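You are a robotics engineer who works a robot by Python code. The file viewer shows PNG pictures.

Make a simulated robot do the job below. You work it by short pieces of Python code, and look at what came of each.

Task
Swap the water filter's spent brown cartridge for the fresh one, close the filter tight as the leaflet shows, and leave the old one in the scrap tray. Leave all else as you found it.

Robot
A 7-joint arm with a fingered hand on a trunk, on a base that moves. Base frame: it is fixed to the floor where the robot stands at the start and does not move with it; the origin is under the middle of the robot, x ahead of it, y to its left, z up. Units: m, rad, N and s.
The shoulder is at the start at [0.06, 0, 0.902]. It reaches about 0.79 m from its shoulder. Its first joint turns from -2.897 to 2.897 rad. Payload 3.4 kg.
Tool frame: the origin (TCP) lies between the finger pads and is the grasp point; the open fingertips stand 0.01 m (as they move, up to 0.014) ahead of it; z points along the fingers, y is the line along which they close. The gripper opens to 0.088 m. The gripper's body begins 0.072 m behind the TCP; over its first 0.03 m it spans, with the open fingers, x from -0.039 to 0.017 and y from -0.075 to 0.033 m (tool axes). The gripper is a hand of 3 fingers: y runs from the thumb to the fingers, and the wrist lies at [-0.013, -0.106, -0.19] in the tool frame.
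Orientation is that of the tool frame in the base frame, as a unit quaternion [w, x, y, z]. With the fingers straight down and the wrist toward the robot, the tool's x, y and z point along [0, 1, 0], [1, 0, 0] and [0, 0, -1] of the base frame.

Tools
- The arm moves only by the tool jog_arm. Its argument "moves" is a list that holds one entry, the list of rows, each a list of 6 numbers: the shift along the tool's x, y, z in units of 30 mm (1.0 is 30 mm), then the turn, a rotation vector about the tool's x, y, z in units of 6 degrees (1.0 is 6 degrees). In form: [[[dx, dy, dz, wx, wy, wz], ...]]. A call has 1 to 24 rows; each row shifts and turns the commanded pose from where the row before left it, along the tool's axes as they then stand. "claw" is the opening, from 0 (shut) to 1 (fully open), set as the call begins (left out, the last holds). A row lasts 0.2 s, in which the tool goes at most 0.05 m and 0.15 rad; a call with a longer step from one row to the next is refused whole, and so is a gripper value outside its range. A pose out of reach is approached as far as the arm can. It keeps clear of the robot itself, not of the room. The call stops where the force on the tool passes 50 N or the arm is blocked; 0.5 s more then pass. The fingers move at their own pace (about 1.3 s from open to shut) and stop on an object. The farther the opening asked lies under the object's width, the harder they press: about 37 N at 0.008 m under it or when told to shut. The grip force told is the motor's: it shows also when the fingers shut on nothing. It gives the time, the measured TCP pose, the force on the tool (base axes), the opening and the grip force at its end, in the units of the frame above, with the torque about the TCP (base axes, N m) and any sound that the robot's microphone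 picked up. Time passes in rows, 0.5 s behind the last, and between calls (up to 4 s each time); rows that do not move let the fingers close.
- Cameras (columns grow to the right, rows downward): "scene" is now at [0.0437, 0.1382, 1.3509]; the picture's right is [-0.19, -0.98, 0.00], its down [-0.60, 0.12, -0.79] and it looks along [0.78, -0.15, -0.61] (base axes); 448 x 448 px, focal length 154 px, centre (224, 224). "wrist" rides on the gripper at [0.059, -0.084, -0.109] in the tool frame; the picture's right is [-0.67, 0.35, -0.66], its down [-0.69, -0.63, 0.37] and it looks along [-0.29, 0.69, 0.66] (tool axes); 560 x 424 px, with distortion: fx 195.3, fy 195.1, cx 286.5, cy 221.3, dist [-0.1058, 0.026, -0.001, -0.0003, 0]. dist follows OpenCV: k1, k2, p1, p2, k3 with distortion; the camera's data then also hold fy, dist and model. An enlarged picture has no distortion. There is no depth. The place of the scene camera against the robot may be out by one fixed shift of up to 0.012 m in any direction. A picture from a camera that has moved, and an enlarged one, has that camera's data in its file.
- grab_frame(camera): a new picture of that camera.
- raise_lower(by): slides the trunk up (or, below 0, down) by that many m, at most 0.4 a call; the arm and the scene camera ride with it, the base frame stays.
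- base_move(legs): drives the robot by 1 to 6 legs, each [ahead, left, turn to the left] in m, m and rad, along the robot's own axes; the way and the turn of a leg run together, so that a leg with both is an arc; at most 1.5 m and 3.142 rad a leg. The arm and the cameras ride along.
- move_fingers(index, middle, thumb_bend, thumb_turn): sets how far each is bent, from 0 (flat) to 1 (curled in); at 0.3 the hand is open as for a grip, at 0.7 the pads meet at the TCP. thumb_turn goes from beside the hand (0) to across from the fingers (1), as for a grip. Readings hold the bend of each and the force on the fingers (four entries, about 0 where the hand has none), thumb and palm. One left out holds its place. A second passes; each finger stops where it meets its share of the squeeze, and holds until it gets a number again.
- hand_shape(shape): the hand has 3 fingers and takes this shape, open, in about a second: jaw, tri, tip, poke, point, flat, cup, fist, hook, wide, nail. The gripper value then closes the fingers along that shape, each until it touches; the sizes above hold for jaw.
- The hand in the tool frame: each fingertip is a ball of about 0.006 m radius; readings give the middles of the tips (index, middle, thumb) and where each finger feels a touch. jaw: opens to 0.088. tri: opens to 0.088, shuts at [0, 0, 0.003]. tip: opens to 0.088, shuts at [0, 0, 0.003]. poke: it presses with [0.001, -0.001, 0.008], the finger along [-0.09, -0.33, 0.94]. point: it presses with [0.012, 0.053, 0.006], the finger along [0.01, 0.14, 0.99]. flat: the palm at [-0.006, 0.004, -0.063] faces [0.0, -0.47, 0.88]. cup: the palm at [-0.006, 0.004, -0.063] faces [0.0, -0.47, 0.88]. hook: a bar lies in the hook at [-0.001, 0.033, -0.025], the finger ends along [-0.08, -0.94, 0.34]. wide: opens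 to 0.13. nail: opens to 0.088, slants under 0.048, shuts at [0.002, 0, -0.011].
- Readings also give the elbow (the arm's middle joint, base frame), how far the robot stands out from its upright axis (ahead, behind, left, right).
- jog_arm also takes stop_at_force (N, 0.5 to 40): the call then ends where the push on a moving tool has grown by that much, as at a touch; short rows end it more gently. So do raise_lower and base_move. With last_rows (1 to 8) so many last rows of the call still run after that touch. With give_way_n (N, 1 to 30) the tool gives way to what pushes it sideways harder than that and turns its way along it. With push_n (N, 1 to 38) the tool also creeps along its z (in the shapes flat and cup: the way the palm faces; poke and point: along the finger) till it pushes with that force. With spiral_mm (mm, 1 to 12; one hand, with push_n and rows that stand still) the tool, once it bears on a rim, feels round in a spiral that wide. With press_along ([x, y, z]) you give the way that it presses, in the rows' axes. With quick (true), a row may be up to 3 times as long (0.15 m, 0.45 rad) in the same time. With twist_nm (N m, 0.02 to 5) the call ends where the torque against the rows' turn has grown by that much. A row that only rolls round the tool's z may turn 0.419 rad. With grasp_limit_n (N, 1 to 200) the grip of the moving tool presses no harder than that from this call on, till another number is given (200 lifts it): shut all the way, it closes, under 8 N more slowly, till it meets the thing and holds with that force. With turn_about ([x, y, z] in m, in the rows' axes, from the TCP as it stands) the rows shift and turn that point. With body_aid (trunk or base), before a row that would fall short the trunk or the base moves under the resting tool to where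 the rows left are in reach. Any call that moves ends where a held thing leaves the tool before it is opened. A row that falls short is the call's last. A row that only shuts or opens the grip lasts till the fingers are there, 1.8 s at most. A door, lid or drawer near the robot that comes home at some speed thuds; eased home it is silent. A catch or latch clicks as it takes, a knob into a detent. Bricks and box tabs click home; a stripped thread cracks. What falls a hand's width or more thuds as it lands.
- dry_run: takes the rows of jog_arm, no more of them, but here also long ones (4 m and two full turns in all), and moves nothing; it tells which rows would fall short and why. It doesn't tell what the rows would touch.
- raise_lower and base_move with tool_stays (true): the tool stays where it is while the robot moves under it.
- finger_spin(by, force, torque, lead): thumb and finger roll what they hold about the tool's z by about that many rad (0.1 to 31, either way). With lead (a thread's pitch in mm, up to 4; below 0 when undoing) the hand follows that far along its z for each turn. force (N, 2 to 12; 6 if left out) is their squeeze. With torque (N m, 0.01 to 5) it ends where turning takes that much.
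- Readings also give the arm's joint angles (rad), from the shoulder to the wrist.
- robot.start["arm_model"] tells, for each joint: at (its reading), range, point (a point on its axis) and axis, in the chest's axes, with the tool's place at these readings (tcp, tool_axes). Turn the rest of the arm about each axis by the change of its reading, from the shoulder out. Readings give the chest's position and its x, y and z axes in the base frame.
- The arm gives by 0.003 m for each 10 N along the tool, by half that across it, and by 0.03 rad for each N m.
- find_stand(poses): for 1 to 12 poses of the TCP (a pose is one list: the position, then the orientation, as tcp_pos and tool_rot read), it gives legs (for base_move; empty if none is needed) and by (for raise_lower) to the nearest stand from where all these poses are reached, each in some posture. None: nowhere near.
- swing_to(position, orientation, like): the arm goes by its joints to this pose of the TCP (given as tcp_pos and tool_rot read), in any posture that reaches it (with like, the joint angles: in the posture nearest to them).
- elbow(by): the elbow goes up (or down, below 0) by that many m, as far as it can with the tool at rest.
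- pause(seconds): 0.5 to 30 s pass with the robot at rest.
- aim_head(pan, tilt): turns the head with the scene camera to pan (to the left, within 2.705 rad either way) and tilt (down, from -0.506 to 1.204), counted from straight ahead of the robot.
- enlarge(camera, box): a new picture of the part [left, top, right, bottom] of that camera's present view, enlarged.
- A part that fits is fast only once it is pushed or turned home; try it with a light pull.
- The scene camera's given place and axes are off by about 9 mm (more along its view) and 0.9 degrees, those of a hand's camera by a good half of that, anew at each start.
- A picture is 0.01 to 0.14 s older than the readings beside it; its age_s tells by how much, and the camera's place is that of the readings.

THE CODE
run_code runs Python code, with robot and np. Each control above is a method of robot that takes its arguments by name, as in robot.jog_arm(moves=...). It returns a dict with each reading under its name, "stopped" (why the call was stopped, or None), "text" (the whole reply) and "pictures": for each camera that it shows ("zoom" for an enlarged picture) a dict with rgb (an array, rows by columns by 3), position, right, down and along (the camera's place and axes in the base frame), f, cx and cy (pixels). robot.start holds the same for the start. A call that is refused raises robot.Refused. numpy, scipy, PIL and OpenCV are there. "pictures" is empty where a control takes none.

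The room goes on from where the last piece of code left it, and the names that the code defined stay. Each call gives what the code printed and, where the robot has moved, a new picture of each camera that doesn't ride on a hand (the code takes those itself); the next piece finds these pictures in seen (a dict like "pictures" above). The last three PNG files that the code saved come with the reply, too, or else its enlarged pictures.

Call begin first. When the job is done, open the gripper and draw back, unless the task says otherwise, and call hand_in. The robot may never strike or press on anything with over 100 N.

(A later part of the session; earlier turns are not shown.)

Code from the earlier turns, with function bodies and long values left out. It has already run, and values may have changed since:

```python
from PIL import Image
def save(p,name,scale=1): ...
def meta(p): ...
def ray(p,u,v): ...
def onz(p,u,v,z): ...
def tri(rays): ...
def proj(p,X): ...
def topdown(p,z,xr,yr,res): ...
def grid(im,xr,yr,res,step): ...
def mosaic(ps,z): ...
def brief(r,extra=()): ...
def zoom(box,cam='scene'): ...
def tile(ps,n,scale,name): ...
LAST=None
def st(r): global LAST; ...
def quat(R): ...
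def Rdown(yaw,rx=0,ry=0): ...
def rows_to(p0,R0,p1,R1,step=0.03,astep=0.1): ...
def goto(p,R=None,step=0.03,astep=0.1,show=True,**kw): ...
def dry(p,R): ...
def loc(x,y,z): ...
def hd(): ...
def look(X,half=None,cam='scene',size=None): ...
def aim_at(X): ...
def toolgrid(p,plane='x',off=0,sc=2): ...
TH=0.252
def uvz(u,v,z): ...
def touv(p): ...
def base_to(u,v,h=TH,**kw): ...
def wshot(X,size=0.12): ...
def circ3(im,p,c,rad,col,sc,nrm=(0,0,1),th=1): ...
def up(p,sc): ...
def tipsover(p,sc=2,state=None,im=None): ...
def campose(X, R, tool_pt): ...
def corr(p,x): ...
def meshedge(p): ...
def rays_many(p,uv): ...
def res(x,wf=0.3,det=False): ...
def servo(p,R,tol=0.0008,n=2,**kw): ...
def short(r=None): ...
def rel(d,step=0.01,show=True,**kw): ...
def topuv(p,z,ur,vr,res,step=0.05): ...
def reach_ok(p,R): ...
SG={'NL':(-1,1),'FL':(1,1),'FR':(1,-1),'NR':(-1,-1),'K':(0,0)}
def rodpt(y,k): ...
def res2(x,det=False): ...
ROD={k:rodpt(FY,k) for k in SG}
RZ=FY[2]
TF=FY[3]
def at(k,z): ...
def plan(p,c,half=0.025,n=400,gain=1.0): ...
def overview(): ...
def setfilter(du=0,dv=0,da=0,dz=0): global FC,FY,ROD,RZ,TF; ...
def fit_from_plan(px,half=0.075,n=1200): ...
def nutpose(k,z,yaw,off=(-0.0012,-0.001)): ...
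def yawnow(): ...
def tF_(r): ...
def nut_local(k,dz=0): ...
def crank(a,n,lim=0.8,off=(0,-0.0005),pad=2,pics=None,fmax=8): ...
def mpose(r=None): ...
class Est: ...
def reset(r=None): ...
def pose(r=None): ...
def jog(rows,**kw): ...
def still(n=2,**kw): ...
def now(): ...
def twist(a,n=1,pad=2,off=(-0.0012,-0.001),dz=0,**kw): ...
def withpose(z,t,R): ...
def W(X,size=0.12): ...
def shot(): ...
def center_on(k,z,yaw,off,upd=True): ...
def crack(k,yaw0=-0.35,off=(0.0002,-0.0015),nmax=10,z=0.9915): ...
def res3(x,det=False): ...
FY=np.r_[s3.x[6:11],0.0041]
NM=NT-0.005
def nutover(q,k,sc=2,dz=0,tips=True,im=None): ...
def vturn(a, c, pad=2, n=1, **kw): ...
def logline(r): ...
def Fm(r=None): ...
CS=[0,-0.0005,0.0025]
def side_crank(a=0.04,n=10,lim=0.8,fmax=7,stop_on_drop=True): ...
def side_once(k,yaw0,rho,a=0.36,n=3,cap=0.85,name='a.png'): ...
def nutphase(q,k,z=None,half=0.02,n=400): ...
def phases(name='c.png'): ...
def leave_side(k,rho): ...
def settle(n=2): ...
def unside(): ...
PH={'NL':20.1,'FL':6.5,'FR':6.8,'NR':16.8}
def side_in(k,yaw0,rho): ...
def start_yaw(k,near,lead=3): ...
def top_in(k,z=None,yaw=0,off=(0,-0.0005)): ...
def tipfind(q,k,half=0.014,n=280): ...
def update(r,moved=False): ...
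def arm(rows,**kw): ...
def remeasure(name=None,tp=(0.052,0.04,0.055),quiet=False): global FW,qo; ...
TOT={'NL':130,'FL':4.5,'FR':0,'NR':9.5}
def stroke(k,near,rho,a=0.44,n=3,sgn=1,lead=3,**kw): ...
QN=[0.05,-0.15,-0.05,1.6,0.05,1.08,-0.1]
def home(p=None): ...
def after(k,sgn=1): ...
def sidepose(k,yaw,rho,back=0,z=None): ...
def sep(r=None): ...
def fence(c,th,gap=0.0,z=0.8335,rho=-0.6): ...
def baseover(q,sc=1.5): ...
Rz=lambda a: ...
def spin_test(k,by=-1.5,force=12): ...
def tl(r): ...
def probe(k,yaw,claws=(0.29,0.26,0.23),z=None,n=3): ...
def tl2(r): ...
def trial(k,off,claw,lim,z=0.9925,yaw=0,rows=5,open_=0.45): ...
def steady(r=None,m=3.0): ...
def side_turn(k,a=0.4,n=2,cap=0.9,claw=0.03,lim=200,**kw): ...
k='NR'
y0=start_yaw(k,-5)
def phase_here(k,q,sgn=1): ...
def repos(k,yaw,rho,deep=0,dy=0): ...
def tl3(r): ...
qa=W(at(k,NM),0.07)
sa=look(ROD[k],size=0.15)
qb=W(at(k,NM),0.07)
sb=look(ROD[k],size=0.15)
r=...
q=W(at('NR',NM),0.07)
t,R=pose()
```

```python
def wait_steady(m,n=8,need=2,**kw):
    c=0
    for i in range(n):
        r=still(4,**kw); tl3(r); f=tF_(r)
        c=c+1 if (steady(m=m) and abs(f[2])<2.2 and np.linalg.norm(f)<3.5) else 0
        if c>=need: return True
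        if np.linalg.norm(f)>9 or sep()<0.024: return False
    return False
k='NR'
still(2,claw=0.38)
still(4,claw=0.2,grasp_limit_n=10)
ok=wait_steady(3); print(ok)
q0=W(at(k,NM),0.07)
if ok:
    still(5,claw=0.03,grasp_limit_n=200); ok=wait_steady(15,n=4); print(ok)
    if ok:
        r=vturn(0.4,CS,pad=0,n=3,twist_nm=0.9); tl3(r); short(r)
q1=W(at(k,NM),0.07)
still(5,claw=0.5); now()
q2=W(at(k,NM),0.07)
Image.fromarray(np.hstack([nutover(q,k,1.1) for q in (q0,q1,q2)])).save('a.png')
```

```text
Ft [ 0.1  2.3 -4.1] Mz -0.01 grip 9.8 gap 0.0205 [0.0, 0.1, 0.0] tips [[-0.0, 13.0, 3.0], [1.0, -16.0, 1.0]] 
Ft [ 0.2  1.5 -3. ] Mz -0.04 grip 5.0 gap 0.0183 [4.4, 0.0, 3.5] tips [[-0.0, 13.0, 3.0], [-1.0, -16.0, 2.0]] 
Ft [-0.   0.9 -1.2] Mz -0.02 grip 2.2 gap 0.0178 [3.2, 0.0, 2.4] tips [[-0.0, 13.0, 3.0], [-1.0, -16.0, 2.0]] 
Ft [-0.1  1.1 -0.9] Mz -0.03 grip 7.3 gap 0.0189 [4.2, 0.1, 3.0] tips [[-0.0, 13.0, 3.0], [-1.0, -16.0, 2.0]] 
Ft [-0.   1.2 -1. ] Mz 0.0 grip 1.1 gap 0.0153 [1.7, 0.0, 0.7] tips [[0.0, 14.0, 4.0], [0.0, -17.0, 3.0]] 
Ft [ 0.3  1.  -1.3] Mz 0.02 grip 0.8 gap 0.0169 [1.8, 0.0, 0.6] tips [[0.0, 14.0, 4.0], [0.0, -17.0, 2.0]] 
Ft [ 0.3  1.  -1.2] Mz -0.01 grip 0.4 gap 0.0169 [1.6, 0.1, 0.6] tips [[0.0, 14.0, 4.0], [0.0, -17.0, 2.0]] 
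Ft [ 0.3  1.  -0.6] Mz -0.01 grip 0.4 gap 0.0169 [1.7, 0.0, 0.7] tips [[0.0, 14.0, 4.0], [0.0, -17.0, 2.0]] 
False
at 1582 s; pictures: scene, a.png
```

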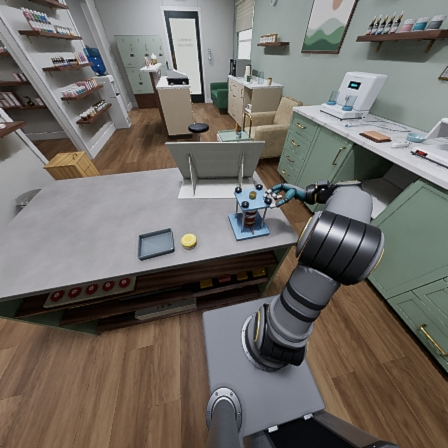

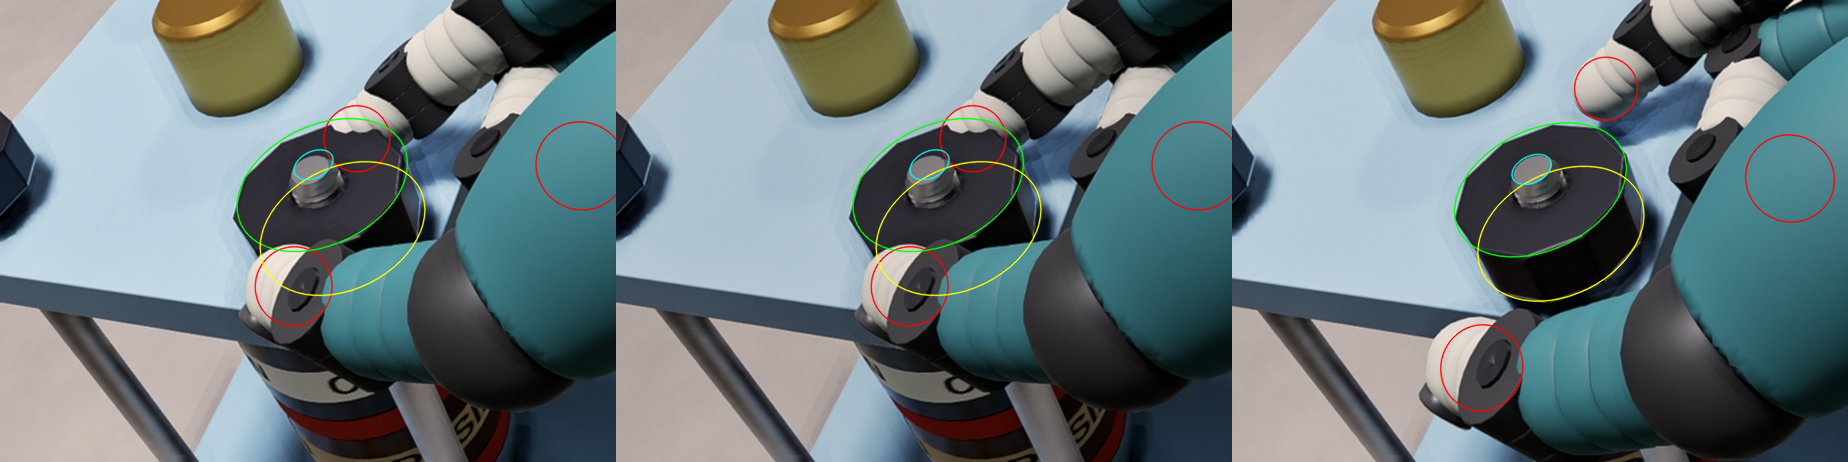

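```python
still(2,claw=0.38)
for i in range(14):
    r=still(2,claw=0.0,grasp_limit_n=8); tl3(r)
    if np.linalg.norm(tF_(r))>9 or sep()<0.024: break
print(r['text'])
q0=W(at(k,NM),0.07)
still(5,claw=0.5); now()
q2=W(at(k,NM),0.07)
Image.fromarray(np.hstack([nutover(q,k,1.3) for q in (q0,q2)])).save('a.png')
```

```text
Ft [-0.4  0.9 -3.3] Mz -0.01 grip 8.0 gap 0.0105 [5.3, 0.0, 4.6] tips [[0.0, 13.0, 3.0], [0.0, -17.0, 3.0]] 
Ft [ 0.5  3.2 -6.8] Mz -0.01 grip 8.0 gap 0.0099 [0.0, 0.0, 0.0] tips [[-0.0, 12.0, 4.0], [0.0, -16.0, 4.0]] 
Ft [-0.6  2.8 -6.9] Mz -0.02 grip 7.7 gap 0.0098 [0.0, 0.1, 0.0] tips [[-0.0, 14.0, 4.0], [0.0, -16.0, 4.0]] 
Ft [-0.8  2.6 -6.7] Mz -0.1 grip 8.3 gap 0.0098 [7.6, 0.0, 6.6] tips [[-0.0, 14.0, 4.0], [0.0, -16.0, 4.0]] 
Ft [-0.9  2.2 -4.1] Mz -0.01 grip 7.7 gap 0.0095 [10.2, 0.1, 8.5] tips [[0.0, 12.0, 4.0], [0.0, -15.0, 4.0]] 
Ft [-0.9  1.4 -3.6] Mz -0.05 grip 8.2 gap 0.0095 [10.2, 0.0, 8.4] tips [[0.0, 12.0, 4.0], [0.0, -15.0, 4.0]] 
Ft [-1.   1.6 -2.6] Mz 0.0 grip 8.1 gap 0.0095 [10.1, 0.1, 8.5] tips [[0.0, 12.0, 4.0], [0.0, -15.0, 4.0]] 
Ft [-0.6  1.8 -2.7] Mz -0.02 grip 7.5 gap 0.0095 [10.2, 0.1, 8.6] tips [[0.0, 12.0, 4.0], [0.0, -15.0, 4.0]] 
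Ft [-0.9  1.6 -3. ] Mz -0.02 grip 7.9 gap 0.0095 [10.1, 0.1, 8.6] tips [[0.0, 12.0, 4.0], [0.0, -15.0, 4.0]] 
Ft [-1.   1.8 -2.9] Mz -0.01 grip 7.7 gap 0.0095 [10.2, 0.0, 8.5] tips [[0.0, 12.0, 4.0], [0.0, -15.0, 4.0]] 
Ft [-0.5  1.7 -2.8] Mz -0.02 grip 7.9 gap 0.0095 [10.2, 0.1, 8.6] tips [[0.0, 12.0, 4.0], [0.0, -15.0, 4.0]] 
Ft [-0.7  1.4 -2.9] Mz -0.03 grip 8.0 gap 0.0095 [10.1, 0.0, 8.6] tips [[0.0, 12.0, 4.0], [0.0, -15.0, 4.0]] 
Ft [-0.5  1.4 -3.1] Mz -0.06 grip 8.4 gap 0.0095 [10.3, 0.1, 8.6] tips [[0.0, 12.0, 4.0], [0.0, -15.0, 4.0]] 
Ft [-0.8  1.3 -3. ] Mz 0.03 grip 8.3 gap 0.0095 [10.4, 0.1, 9.2] tips [[0.0, 12.0, 4.0], [0.0, -15.0, 4.0]] 
time_s: 1591.5
tcp_pos: [0.672, -0.0518, 0.9918]
tool_rot: [-0.422, 0.505, 0.687, 0.307]
ft_force: [2.5, -2.0, -0.4]
mean force: [2.18, -2.52, 0.7]
moment: [0.0, 0.06, 0.03]
finger_gap: 0.0095
finger_force: 8.3
shape: tip
bend: [0.62, 1.0, 0.64, 1.0]
finger forces: [10.4, 0.1, 0.0, 0.0, 9.2, 0.1]
fingertips: [[0.0002, 0.0122, 0.0042], [-0.0078, -0.0018, -0.0491], [0.0, -0.0146, 0.0035]]
touch: [[0.0002, 0.0131, 0.0043], -, [-0.0002, -0.0136, 0.0031]]
joint angles: [0.447, 0.208, -0.428, 1.759, 1.222, 1.658, -0.738]
elbow: [0.3809, -0.07, 1.152]
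joints allow a turn about the tool's z of: [1.745, -1.92]
trunk travel left (down, up): [-0.374, 0.216]
robot x, y, heading: [0.2453, -0.0563, 0.248]
stands out: [0.455, 0.277, 0.278, 0.334]
chest position: [0.2455, -0.0548, 0.9014]
chest axes: [[0.9693, 0.2459, 0.0002], [-0.2459, 0.9693, 0.0002], [-0.0002, -0.0003, 1.0]]
head pan, tilt: [-0.201, 0.85]
at 1594 s; pictures: scene, a.png
```

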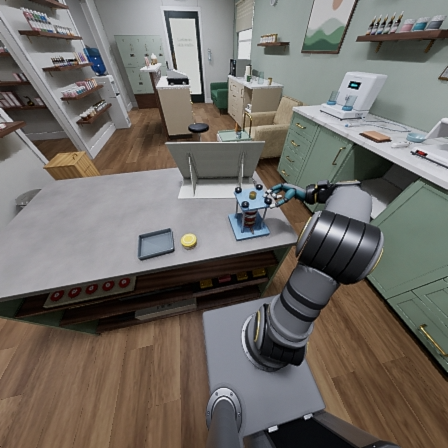

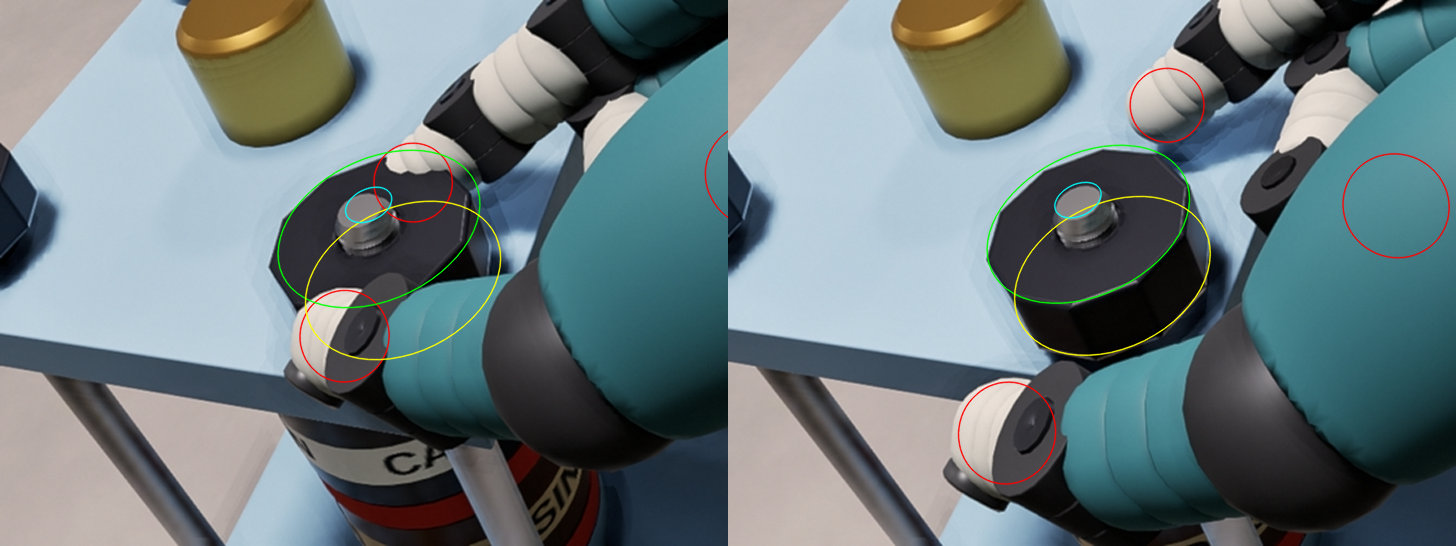

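```python
def tl4(r): print('Ft',tF_(r).round(1),'Mz',r['moment'][2],'grip',r['finger_force'],[r['finger forces'][i] for i in (0,1,4)],'tips',(np.array(r['fingertips'])[[0,2]]*1000).round(0).tolist(),'touch',[(np.array(t)*1000).round(0).tolist() for t in r.get('touch') or [] if isinstance(t,list)],r['stopped'] or '',r.get('sound',''))
def wait_steady(m,n=10,need=3,fz=4.0,**kw):
    c=0
    for i in range(n):
        r=still(2,**kw); tl4(r); f=tF_(r)
        c=c+1 if (steady(m=m) and abs(f[2])<fz and np.linalg.norm(f)<fz+1.5) else 0
        if c>=need: return True
        if np.linalg.norm(f)>11 or sep()<0.022: return False
    return False
still(2,claw=0.38)
ok=wait_steady(5,n=14,claw=0.0,grasp_limit_n=8); print(ok)
if ok: ok=wait_steady(14,n=6,need=2,fz=5,claw=0.0,grasp_limit_n=20); print(ok)
if ok: ok=wait_steady(22,n=6,need=2,fz=6,claw=0.0,grasp_limit_n=200); print(ok)
q0=W(at(k,NM),0.07)
if ok:
    for i in range(5):
        r=vturn(0.07,CS,pad=0,n=1); tl4(r)
        if np.linalg.norm(tF_(r))>9 or r['stopped'] or sep()<0.022: break
q1=W(at(k,NM),0.07)
still(5,claw=0.5); now()
q2=W(at(k,NM),0.07)
Image.fromarray(np.hstack([nutover(q,k,1.1) for q in (q0,q1,q2)])).save('a.png')
```

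```text
Ft [-0.  -0.2  0.1] Mz 0.01 grip 7.8 [7.0, 0.0, 7.8] tips [[-0.0, 16.0, 2.0], [-0.0, -18.0, 2.0]] touch [[0.0, 13.0, 3.0], [0.0, -14.0, 2.0]]  
Ft [ 0.9 -0.7  1.4] Mz -0.04 grip 8.2 [6.9, 0.0, 7.7] tips [[-0.0, 16.0, 2.0], [-0.0, -18.0, 2.0]] touch [[0.0, 13.0, 2.0], [-0.0, -14.0, 2.0]]  
Ft [ 1.  -0.6  1.5] Mz 0.02 grip 7.8 [6.8, 0.0, 7.8] tips [[-0.0, 16.0, 2.0], [-0.0, -18.0, 2.0]] touch [[-0.0, 13.0, 4.0], [-1.0, -14.0, 2.0]]  
True
Ft [ 1.1 -0.5  1.7] Mz -0.03 grip 20.1 [17.8, 0.0, 17.9] tips [[0.0, 15.0, 4.0], [-0.0, -18.0, 2.0]] touch [[0.0, 13.0, 3.0], [-1.0, -15.0, 1.0]]  
Ft [1.5 0.1 1.2] Mz -0.04 grip 19.5 [17.9, 0.0, 18.2] tips [[0.0, 15.0, 4.0], [-0.0, -18.0, 2.0]] touch [[1.0, 13.0, 3.0], [-1.0, -15.0, 2.0]]  
True
Ft [ 1.3 -1.   1.4] Mz -0.03 grip 37.1 [32.3, 0.0, 34.1] tips [[-0.0, 15.0, 3.0], [1.0, -18.0, 1.0]] touch [[-0.0, 13.0, 3.0], [-0.0, -14.0, 2.0]]  
Ft [ 0.9 -1.3  1.7] Mz -0.06 grip 37.0 [32.4, 0.0, 34.3] tips [[-0.0, 15.0, 3.0], [1.0, -17.0, 2.0]] touch [[-0.0, 12.0, 3.0], [0.0, -14.0, 2.0]]  
True
Ft [ 0.1 -1.   0.4] Mz -0.17 grip 36.8 [33.5, 0.0, 35.2] tips [[1.0, 16.0, 3.0], [2.0, -17.0, 2.0]] touch [[-1.0, 13.0, 4.0], [0.0, -14.0, 2.0]]  
Ft [ 1.2 -0.5  1.9] Mz -0.33 grip 36.6 [34.4, 0.1, 35.9] tips [[1.0, 16.0, 3.0], [2.0, -17.0, 2.0]] touch [[0.0, 14.0, 3.0], [1.0, -14.0, 2.0]]  
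Ft [1.1 0.1 2.8] Mz -0.35 grip 36.9 [34.9, 0.1, 35.6] tips [[0.0, 16.0, 1.0], [1.0, -18.0, 3.0]] touch [[-0.0, 13.0, 3.0], [2.0, -14.0, 2.0]]  
Ft [-7.5  6.6  3.9] Mz -0.02 grip 35.2 [16.0, 0.0, 0.1] tips [[4.0, -8.0, -6.0], [-0.0, 17.0, -14.0]] touch [[3.0, -9.0, -1.0]]
at 1611 s; pictures: scene, a.png
```

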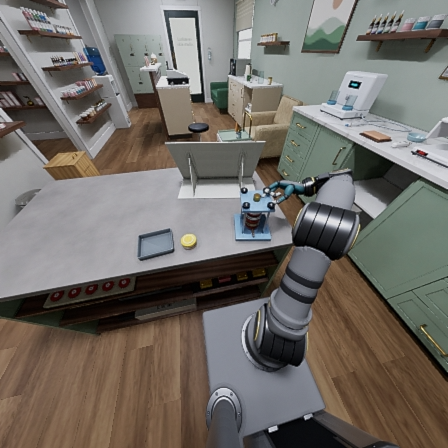

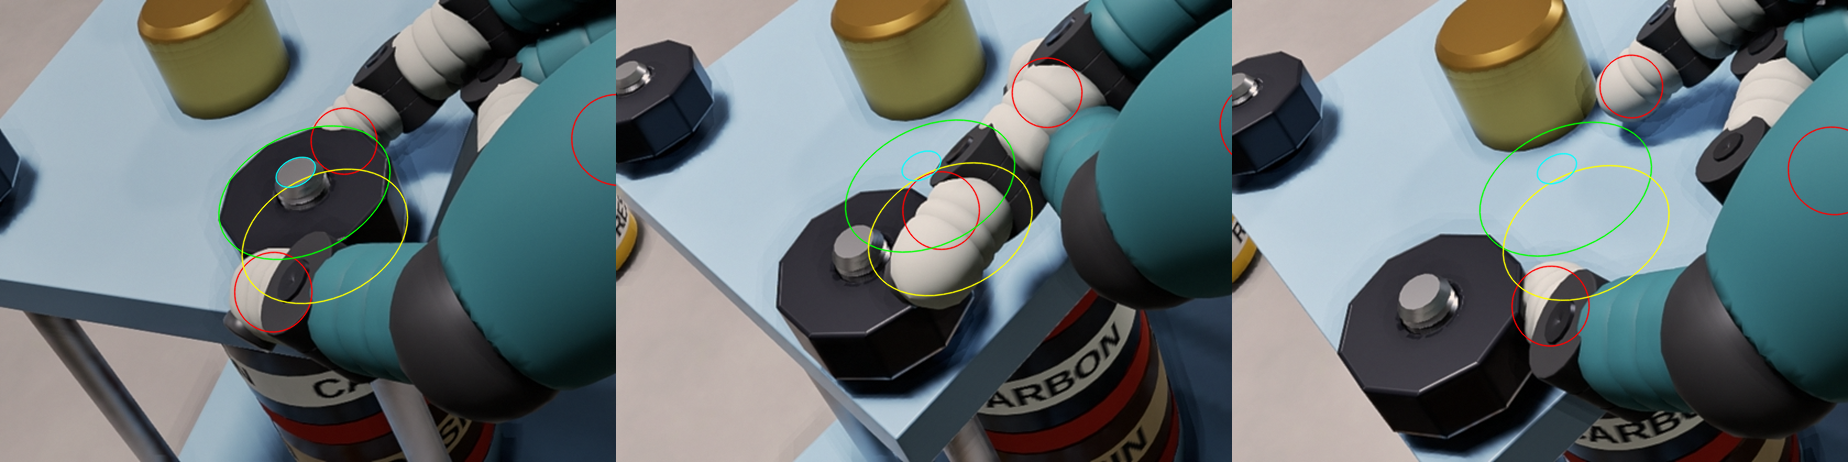

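```python
short(); unside(); home()
R=Rdown(TH); p=campose(FY[:3]-[0,0,0.007],R,(0.052,0.04,0.055)); goto(p,R,show=False); now(); settle(1)
qo=W(FY[:3]-[0,0,0.01],size=0.22)
im=plan(qo,at('K',RZ),half=0.1,n=1000,gain=1.3)['rgb']
Image.fromarray(im).save('a.png')
print(touv(at('K',RZ)))
print(SG,FY)
```

```text
t1611 uvz [ 0.6376 -0.2175  0.9918] rot [ 0.183  1.09  -0.296] F [11.4, -3.7, 1.8] M [-0.02, -0.07, 0.19] gap 0.0377 grip 0.0 ff [0.1, 0.2, 0.1, 0.1, 10.6, 0.0]
   >> mean force: [11.12, -3.34, 1.16]
   >> touch: [-, -, [-0.0012, -0.0197, 0.0028]]
home [0.052, -0.243, 0.106, 1.655, -0.009, 1.082, 0.056] None
[ 0.6769 -0.1726  0.9991]
{'NL': (-1, 1), 'FL': (1, 1), 'FR': (1, -1), 'NR': (-1, -1), 'K': (0, 0)} [0.6986 0.0017 0.9991 0.2791 0.042  0.0041]
at 1629 s; pictures: scene, a.png
```

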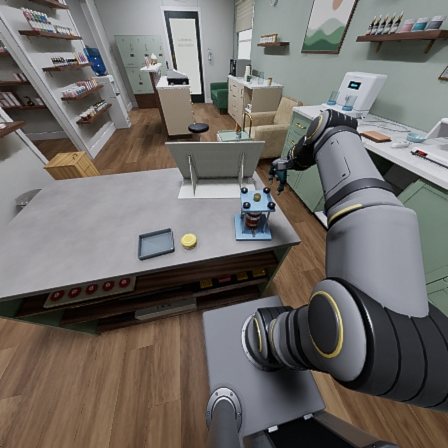

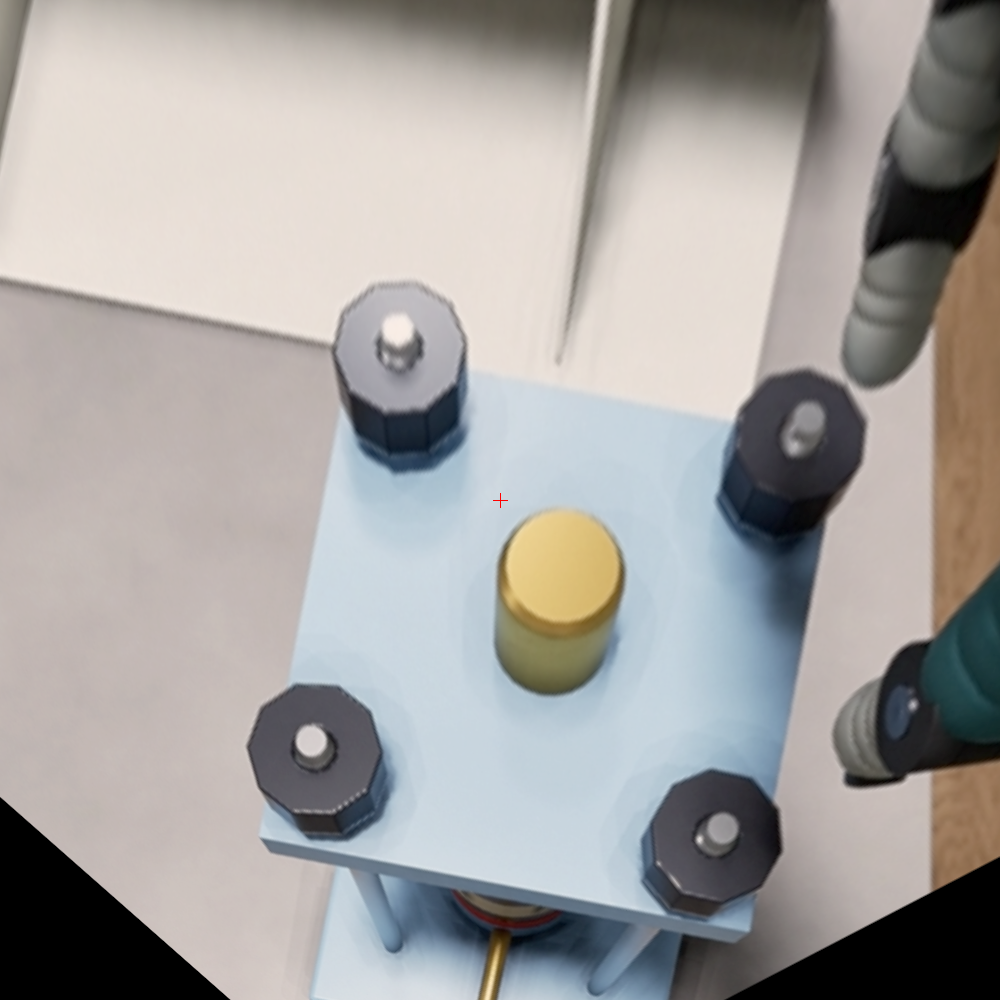

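```python
setfilter(-0.0159,-0.0118,-0.236); FW=0
remeasure('a.png'); phases('c.png')
```

```text
filter [ 0.661  -0.1844  0.9991] 0.043094274959341705
resid mm 0.22 shift [ 0.0012 -0.0006] 0.005 filter [ 0.6623 -0.1849  0.9991] 0.04766954573890056
from start [-0.0156 -0.0101] -11.4
{'NL': (np.float64(27.3), np.float64(0.0134)), 'FL': (np.float64(34.8), np.float64(0.0136)), 'FR': (np.float64(5.1), np.float64(0.0133)), 'NR': (np.float64(16.7), np.float64(0.0133))}
at 1633 s; pictures: scene, a.png, c.png
```

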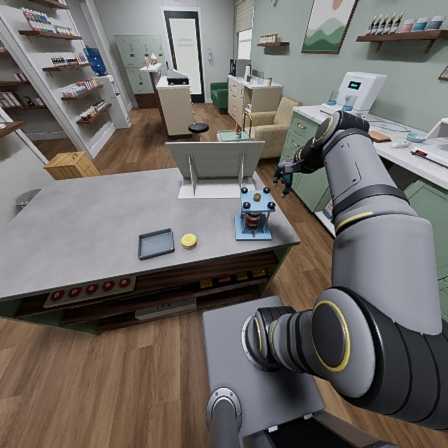

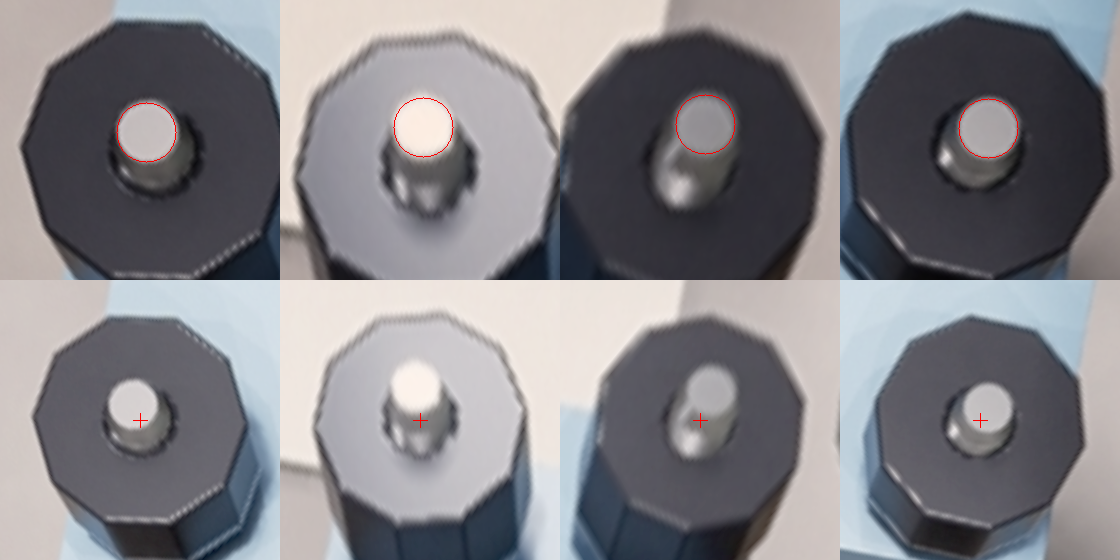

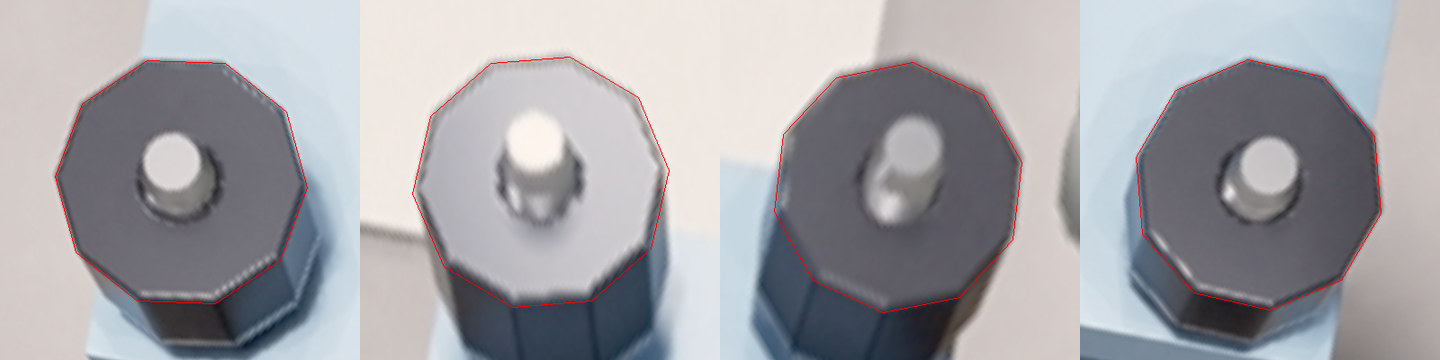

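```python
PH.update({'NL':28.6,'FL':36.0,'FR':6.5,'NR':17.5}); TOT['NR']=10.5; TOT['FL']=65
def vrows(seq):
    t,R=pose(); rows=[]
    for a in seq:
        w=R.inv().apply([0,0,a])/np.radians(6); rows.append([0,0,0]+[float(x) for x in w])
    return rows
def side_local(k):
    q=W(at(k,NM),0.07); X,im=tipfind(q,k,half=0.008,n=160); o=nutphase(q,k)
    return q,X,(o[0]-np.degrees(TF-TH))%36,o
def flick(k,sgn=1,seq=(0.145,0.145,-0.1),quiet=False):
    for tr in range(4):
        still(2,claw=0.38)
        ok=wait_steady(5,n=5,need=2,fz=2.5,claw=0.0,grasp_limit_n=8) and sep()>0.031
        f=tF_(LAST)
        if ok:
            still(2,claw=0.0,grasp_limit_n=20); ok=wait_steady(22,n=3,need=1,fz=2.5,claw=0.0,grasp_limit_n=200) and sep()>0.030; f=tF_(LAST)
        if ok:
            r=arm(vrows([sgn*a for a in seq]),turn_about=CS); tl4(r)
            r=still(6,claw=0.5); tl4(r); return True
        still(5,claw=0.5)
        d=np.array([0,np.clip(f[1]*0.0002,-0.0005,0.0005),np.clip(f[2]*0.0001,-0.0004,0.0004)]); print('  retry',f.round(1))
        Rm=pose()[1]; rel(Rm.apply([0,0,-0.004]),show=False); rel(Rm.apply(d+[0,0,0.004]),show=False); now()
    return False
robot.hand_shape(shape='tip'); still(3,claw=0.5)
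k='NR'; y0=start_yaw(k,-5,2); print('yaw',np.degrees(y0))
q0=side_in(k,y0,1.1)
q,X,ph,o=side_local(k); print('rod off',(touv(X-ROD[k])*1000).round(1),'phase',ph)
Image.fromarray(nutover(q,k,1.3)).save('a.png'); Image.fromarray(o[3]).save('b.png')
```

```text
yaw -10.207272655151906
t1648 uvz [ 0.6127 -0.2198  0.9918] rot [-0.098  1.097  0.16 ] F [0.5, 0.2, -0.8] M [0.02, 0.0, 0.0] gap 0.0431 grip 0.0 ff [0.0, 0.1, 0.0, 0.0, 0.1, 0.1]
   >> mean force: [0.13, -0.1, -0.13]
rod off [-0.6  0.1  0. ] phase 16.95123585182734
at 1649 s; pictures: scene, a.png, b.png
```

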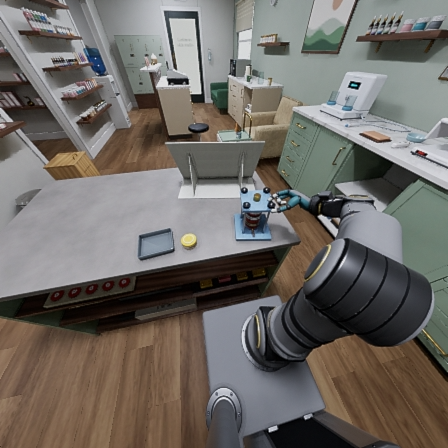

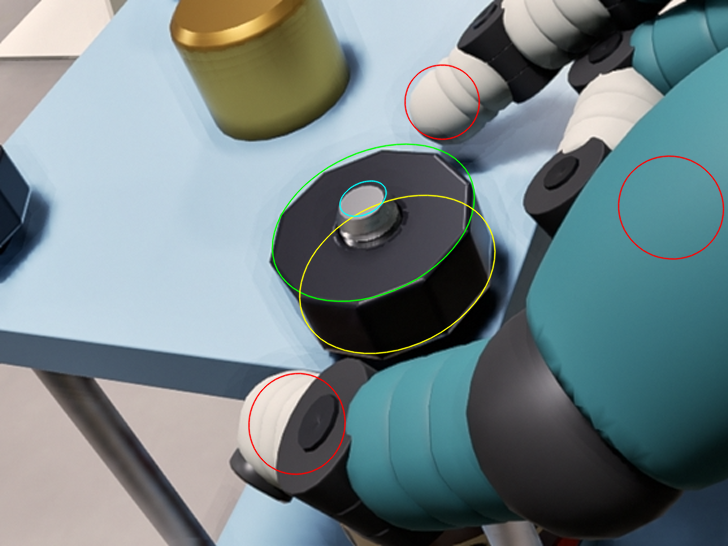

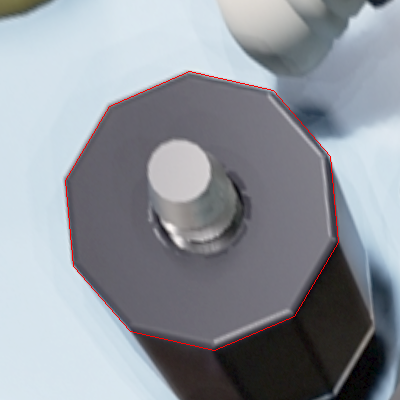

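```python
def upd_phase(k,ph,sgn=1):
    d=(sgn*(ph-PH[k])+3)%36-3; PH[k]=ph; TOT[k]+=sgn*d; print('==',k,'turned',round(d,1),'total',round(TOT[k],1)); return d
PH[k]=ph
print(flick(k)); now()
q,X,ph,o=side_local(k); print('rod off',(touv(X-ROD[k])*1000).round(1),'phase',ph); upd_phase(k,ph)
Image.fromarray(nutover(q,k,1.0)).save('a.png'); Image.fromarray(o[3]).save('b.png')
```

```text
Ft [-0.2  0.  -3. ] Mz -0.09 grip 6.2 [0.0, 0.1, 0.0] tips [[1.0, 13.0, 4.0], [0.0, -17.0, 2.0]] touch []  
Ft [ 0.7  1.1 -5.9] Mz -0.02 grip 7.6 [6.8, 0.0, 7.0] tips [[1.0, 13.0, 4.0], [1.0, -16.0, 3.0]] touch [[1.0, 13.0, 4.0], [-0.0, -14.0, 3.0]]  
Ft [ 0.5  0.2 -6.2] Mz -0.02 grip 7.8 [6.8, 0.1, 7.2] tips [[1.0, 13.0, 4.0], [1.0, -16.0, 3.0]] touch [[1.0, 13.0, 4.0], [-0.0, -15.0, 3.0]]  
Ft [ 0.8  0.4 -6.1] Mz -0.02 grip 7.3 [0.0, 0.0, 0.0] tips [[1.0, 13.0, 4.0], [1.0, -16.0, 3.0]] touch []  
Ft [ 0.9  0.2 -6.5] Mz 0.03 grip 8.3 [0.1, 0.0, 0.0] tips [[1.0, 13.0, 4.0], [0.0, -15.0, 3.0]] touch []  
  retry [ 0.9  0.2 -6.5]
Ft [-0.2 -0.6 -0.2] Mz 0.04 grip 8.1 [7.3, 0.0, 8.3] tips [[0.0, 16.0, 3.0], [0.0, -18.0, 4.0]] touch [[0.0, 13.0, 3.0], [-1.0, -15.0, 3.0]]  
Ft [ 0.1 -1.1  0.5] Mz 0.02 grip 7.5 [7.2, 0.0, 8.3] tips [[0.0, 16.0, 3.0], [0.0, -18.0, 4.0]] touch [[-1.0, 14.0, 4.0], [-0.0, -14.0, 3.0]]  
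Ft [-0.2 -2.1 -0.3] Mz 0.05 grip 37.1 [33.2, 0.0, 36.3] tips [[0.0, 16.0, 3.0], [1.0, -16.0, 3.0]] touch [[0.0, 13.0, 3.0], [1.0, -14.0, 2.0]]  
Ft [-0.4 -1.9  0.3] Mz -0.17 grip 37.2 [34.1, 0.0, 35.4] tips [[0.0, 16.0, 2.0], [3.0, -18.0, 3.0]] touch [[-0.0, 13.0, 3.0], [4.0, -15.0, 1.0]]  
Ft [-0.1 -0.1 -0.1] Mz -0.01 grip 0.0 [0.0, 0.0, 0.1] tips [[0.0, 27.0, 4.0], [0.0, -29.0, 2.0]] touch []  
True
rod off [0.3 1.3 0. ] phase 17.378125379515946
== NR turned 0.4 total 10.9
at 1667 s; pictures: scene, a.png, b.png
```

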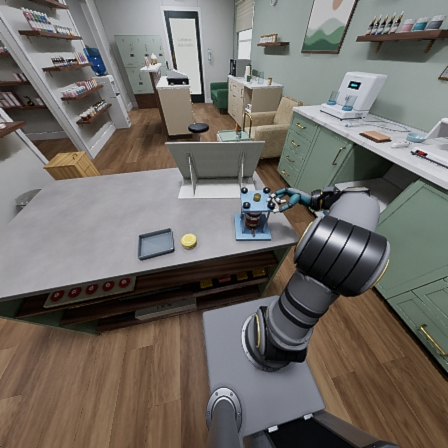

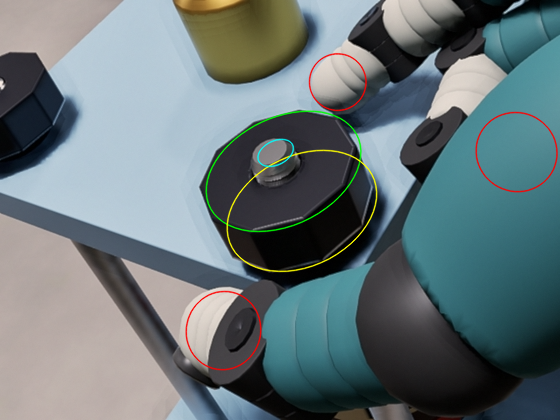

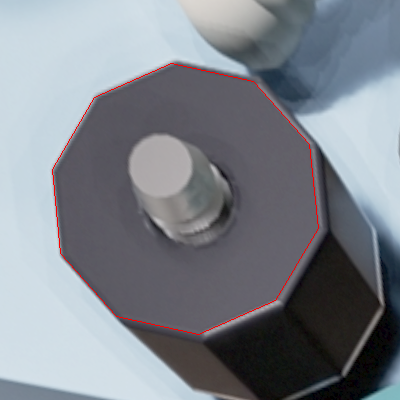

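```python
unside()
for k_ in ['NR','FR']:
    for yd in [45,70,90,110,130,150]:
        ps=[]
        for a in [0,0.45]:
            p,R=sidepose(k_,np.radians(yd)+a,-1.3); ps.append([float(x) for x in p]+quat(R))
        p,R=sidepose(k_,np.radians(yd),-1.3,back=0.06); ps.append([float(x) for x in p]+quat(R))
        r=robot.find_stand(poses=ps)
        print(k_,yd,'wrist',touv(p+R.apply([-0.013,-0.106,-0.13])),r['text'][:150].replace('\n',' | '))
print(QN)
```

```text
NR 45 wrist [ 0.4093 -0.1634  1.0554] legs: [] | by: -0.1
NR 70 wrist [ 0.4055 -0.2544  1.0554] legs: [] | by: -0.1
NR 90 wrist [ 0.4306 -0.323   1.0554] legs: [] | by: 0.0
NR 110 wrist [ 0.4777 -0.3789  1.0554] legs: [] | by: 0.0
NR 130 wrist [ 0.541  -0.4153  1.0554] legs: [[0.0, -0.075, 0.0]] | by: 0.0
NR 150 wrist [ 0.613  -0.4279  1.0554] legs: [[0.075, -0.075, 0.0]] | by: 0.0
FR 45 wrist [ 0.4915 -0.1804  1.0554] legs: [] | by: -0.1
FR 70 wrist [ 0.4877 -0.2714  1.0554] legs: [] | by: 0.0
FR 90 wrist [ 0.5128 -0.34    1.0554] legs: [] | by: 0.0
FR 110 wrist [ 0.5599 -0.3959  1.0554] legs: [[0.075, 0.0, 0.0]] | by: 0.0
FR 130 wrist [ 0.6232 -0.4323  1.0554] legs: [[0.075, -0.075, 0.0]] | by: 0.0
FR 150 wrist [ 0.6952 -0.4449  1.0554] legs: [[0.075, -0.15, 0.0]] | by: 0.1
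[0.05, -0.15, -0.05, 1.6, 0.05, 1.08, -0.1]
at 1672 s; pictures: scene
```

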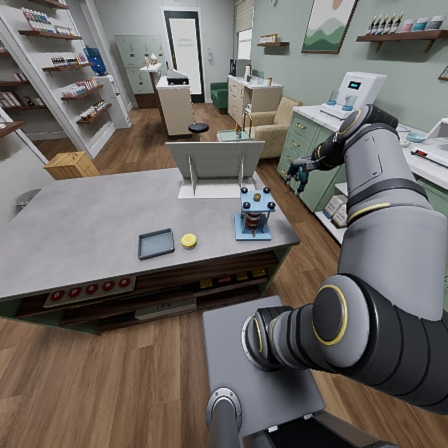

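```python
k='NR'; PH[k]=17.3
for near in [75,110]:
    y0=start_yaw(k,near,3); print(np.degrees(y0))
    p,R=sidepose(k,y0,-1.3,back=0.07); pre=p.copy(); pre[2]=1.045
    p1,R1=sidepose(k,y0,-1.3); p2,R2=sidepose(k,y0+0.45,-1.3)
    t,R0=pose()
    rows=rows_to(t,R0,pre,R0,0.2,0.3)+rows_to(pre,R0,pre,R,0.2,0.3)+rows_to(pre,R,p,R,0.2,0.3)+rows_to(p,R,p1,R1,0.2,0.3)+rows_to(p1,R1,p2,R2,0.2,0.3)
    print(len(rows),robot.dry_run(moves=[rows])['text'])
print(LAST['joint angles'])
```

```text
62.5927273448481
11 would fall short: row 8, 9, 10, 11 (row 8: joint 4 at its end (1 is at the shoulder); short by 0.035 m and 0.0 rad; another posture of the arm reaches the last pose; with body_aid the robot looks for a place from which the rows are in reach)
fingertips at the last pose, as now bent (base frame): [[0.643, -0.029, 0.991], [0.61, -0.068, 1.009], [0.654, -0.084, 0.991]]
98.5927273448481
12 would fall short: row 8, 9, 10, 11, 12 (row 8: the arm would meet the robot's body; short by 0.0 m and 0.192 rad; another posture of the arm reaches the last pose; with body_aid the robot looks for a place from which the rows are in reach)
fingertips at the last pose, as now bent (base frame): [[0.628, -0.037, 0.991], [0.624, -0.088, 1.009], [0.669, -0.076, 0.991]]
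[0.117, -0.229, -0.428, 1.62, 0.255, 1.182, -0.599]
at 1672 s; pictures: scene
```

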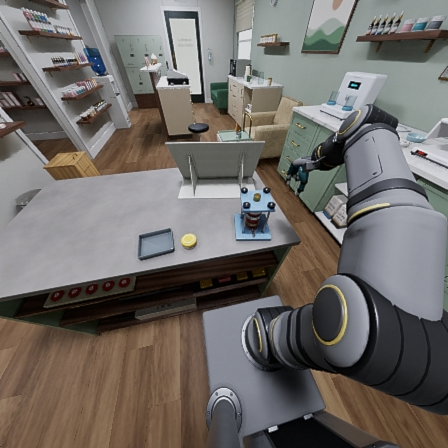

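```python
home(); robot.hand_shape(shape='tri'); still(3,claw=0.55)
def tl5(r): print('yaw %.2f'%yawnow(),'Ft',tF_(r).round(1),'Mz',r['moment'][2],'g',r['finger_force'],[r['finger forces'][i] for i in (0,1,4)],'tips',(np.array(r['fingertips'])*1000).round(0).astype(int).tolist(),'touch',[(np.array(t)*1000).round(0).astype(int).tolist() for t in r.get('touch') or [] if isinstance(t,list)],r['stopped'] or '',r.get('sound',''))
k='NR'; yaw0=-0.5; off=(0.0002,-0.0015)
p,R=nutpose(k,1.022,yaw0,off=off); goto(p,R,show=False); now()
q=center_on(k,0.9915,yaw0,off)
for i in range(4): tl5(still(2,claw=0,grasp_limit_n=8))
q1=W(at(k,NM),0.07)
Image.fromarray(np.hstack([nutover(q_,k,1.2) for q_ in (q,q1)])).save('a.png')
```

```text
home [0.063, -0.241, 0.115, 1.651, -0.005, 1.086, 0.056] None
  rod in tool [-0.3 -2.2 -7. ] z 0.9922 vs model [-0.4  0.1]
  rod in tool [ 0.1 -2.8 -7.6] z 0.9915 vs model [-1.4  0.6]
  rod in tool [-0.7 -1.  -7.7] z 0.9915 vs model [-1.2 -0.3]
  rod in tool [ 0.8 -1.5 -7.5] z 0.9916 vs model [-1.   0.3]
yaw -0.50 Ft [-0.1 -0.1  0.1] Mz -0.02 g 6.5 [2.7, 2.9, 5.6] tips [[7, 14, 3], [-7, 12, 3], [1, -19, 2]] touch [[6, 11, 3], [-5, 11, 4], [0, -16, 2]]  
yaw -0.50 Ft [-0.5 -0.5  0.3] Mz -0.01 g 7.3 [2.9, 3.0, 6.0] tips [[7, 14, 3], [-7, 12, 3], [0, -18, 2]] touch [[6, 11, 3], [-5, 12, 3], [1, -16, 4]]  
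yaw -0.50 Ft [-1.1 -0.9  0.7] Mz 0.0 g 8.1 [3.6, 3.5, 7.4] tips [[7, 14, 3], [-7, 12, 3], [0, -18, 2]] touch [[7, 11, 3], [-4, 10, 3], [0, -16, 2]]  
yaw -0.50 Ft [-1.5 -0.6  0.2] Mz -0.03 g 7.6 [3.4, 3.8, 7.5] tips [[7, 14, 3], [-7, 12, 3], [1, -18, 2]] touch [[6, 10, 2], [-5, 11, 3], [0, -15, 2]]
at 1691 s; pictures: scene, a.png
```

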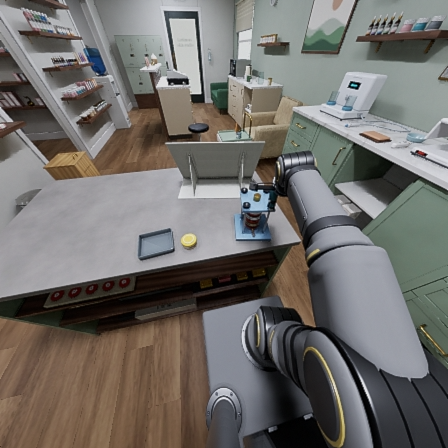

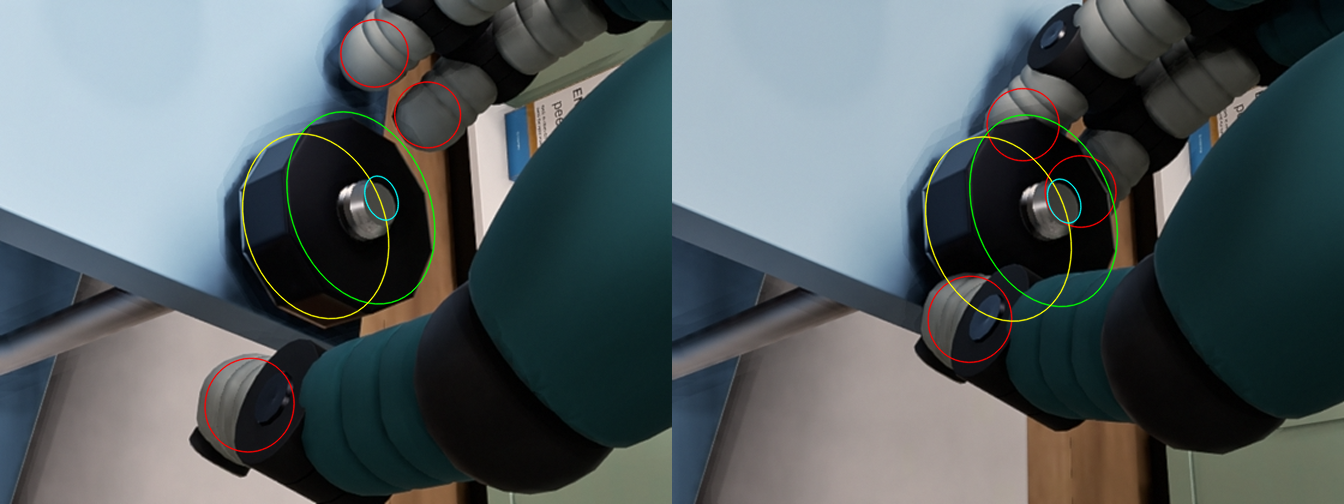

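```python
def fcrank(sgn,n,a=0.06,piv=(0.0005,0.002),g=0.0004,lim=0.8,fmax=6,drop=0.13):
    # sgn=+1 loosens (CCW from above); sideways force is nulled between steps
    peak=0; log=[]
    for i in range(n):
        f=tF_(LAST); d=np.clip(f*g,-0.0015,0.0015)*[1,0.7,0.3]
        r=arm([[float(d[0]/0.03),float(d[1]/0.03),float(d[2]/0.03),0,0,float(-sgn*a/np.radians(6))]],turn_about=[piv[0],piv[1],0]); tl5(r)
        m=-sgn*r['moment'][2]; log.append(m); peak=max(peak,m)
        if r['stopped'] or np.linalg.norm(tF_(r))>fmax or m>lim or min(r['finger forces'][4],r['finger forces'][0]+r['finger forces'][1])<12: break
        if peak>0.3 and m<peak-drop: break
    return log
for i in range(2): tl5(still(2,claw=0,grasp_limit_n=20))
for i in range(3): tl5(still(2,claw=0,grasp_limit_n=200))
if np.linalg.norm(tF_(LAST))<4 and steady(m=10):
    log=fcrank(1,6)
q1=W(at(k,NM),0.07)
Image.fromarray(nutover(q1,k,1.2)).save('a.png')
tl5(still(6,claw=0.55)); now()
q,X,ph,o=side_local(k); print('rod off',(touv(X-ROD[k])*1000).round(1),'phase',ph); upd_phase(k,ph); Image.fromarray(o[3]).save('b.png')
```

```text
yaw -0.50 Ft [-0.6 -0.7  0.1] Mz -0.01 g 13.7 [6.7, 5.9, 13.0] tips [[7, 14, 3], [-8, 12, 3], [1, -18, 2]] touch [[5, 11, 4], [-6, 10, 3], [2, -15, 3]]  
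yaw -0.50 Ft [-0.6 -0.9 -0.1] Mz -0.01 g 13.8 [6.6, 7.3, 13.2] tips [[7, 14, 3], [-6, 12, 3], [1, -17, 3]] touch [[6, 12, 3], [-6, 10, 3], [1, -15, 3]]  
yaw -0.50 Ft [-2.4 -0.5 -0. ] Mz -0.04 g 36.8 [17.2, 17.3, 34.6] tips [[8, 12, 3], [-8, 10, 2], [2, -16, 2]] touch [[8, 12, 3], [-8, 8, 3], [2, -15, 2]]  
yaw -0.50 Ft [-1.4 -0.8 -0.4] Mz -0.03 g 26.1 [13.4, 9.3, 25.7] tips [[7, 14, 3], [-9, 11, 2], [1, -17, 2]] touch [[7, 11, 3], [-9, 8, 3], [0, -15, 2]]  
yaw -0.50 Ft [-0.7 -1.3 -0.2] Mz -0.05 g 36.7 [17.9, 16.9, 34.3] tips [[8, 15, 2], [-9, 11, 3], [1, -17, 2]] touch [[7, 11, 3], [-8, 9, 3], [1, -16, 2]]  
yaw -0.44 Ft [1.4 1.1 0.1] Mz -0.06 g 37.4 [20.0, 16.5, 33.1] tips [[7, 14, 3], [-9, 10, 3], [2, -16, 2]] touch [[7, 13, 3], [-8, 10, 3], [2, -14, 3]]  
yaw -0.38 Ft [-1.4  0.9  0.3] Mz -0.23 g 36.6 [20.4, 19.9, 36.2] tips [[9, 14, 3], [-8, 10, 3], [2, -16, 2]] touch [[9, 13, 3], [-7, 8, 4], [3, -15, 3]]  
yaw -0.32 Ft [-2.1  0.2 -0.4] Mz -0.2 g 37.3 [22.2, 16.1, 33.4] tips [[9, 14, 3], [-9, 8, 3], [2, -15, 2]] touch [[7, 12, 2], [-8, 8, 2], [2, -14, 2]]  
yaw -0.26 Ft [-5.   0.3  0.3] Mz -0.29 g 37.3 [21.8, 23.0, 34.4] tips [[9, 14, 3], [-7, 9, 2], [0, -16, 2]] touch [[7, 11, 3], [-6, 7, 3], [1, -14, 1]]  
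yaw -0.20 Ft [-2.4 -1.   0.5] Mz -0.36 g 36.7 [22.9, 17.0, 33.9] tips [[8, 15, 3], [-8, 8, 3], [-1, -16, 2]] touch [[8, 12, 3], [-8, 7, 2], [2, -14, 2]]  
yaw -0.14 Ft [0.3 1.7 0.2] Mz -0.39 g 37.1 [25.1, 15.8, 34.8] tips [[8, 15, 4], [-8, 7, 2], [3, -16, 3]] touch [[8, 14, 4], [-4, 5, 2], [2, -14, 2]]  
yaw -0.14 Ft [-0.5  0.3 -0.2] Mz 0.02 g 0.1 [0.0, 0.0, 0.0] tips [[7, 30, 4], [-7, 31, 4], [0, -31, 2]] touch []  
rod off [-0.8 -0.   0. ] phase 18.963926123124008
== NR turned 1.7 total 12.6
at 1702 s; pictures: scene, a.png, b.png
```

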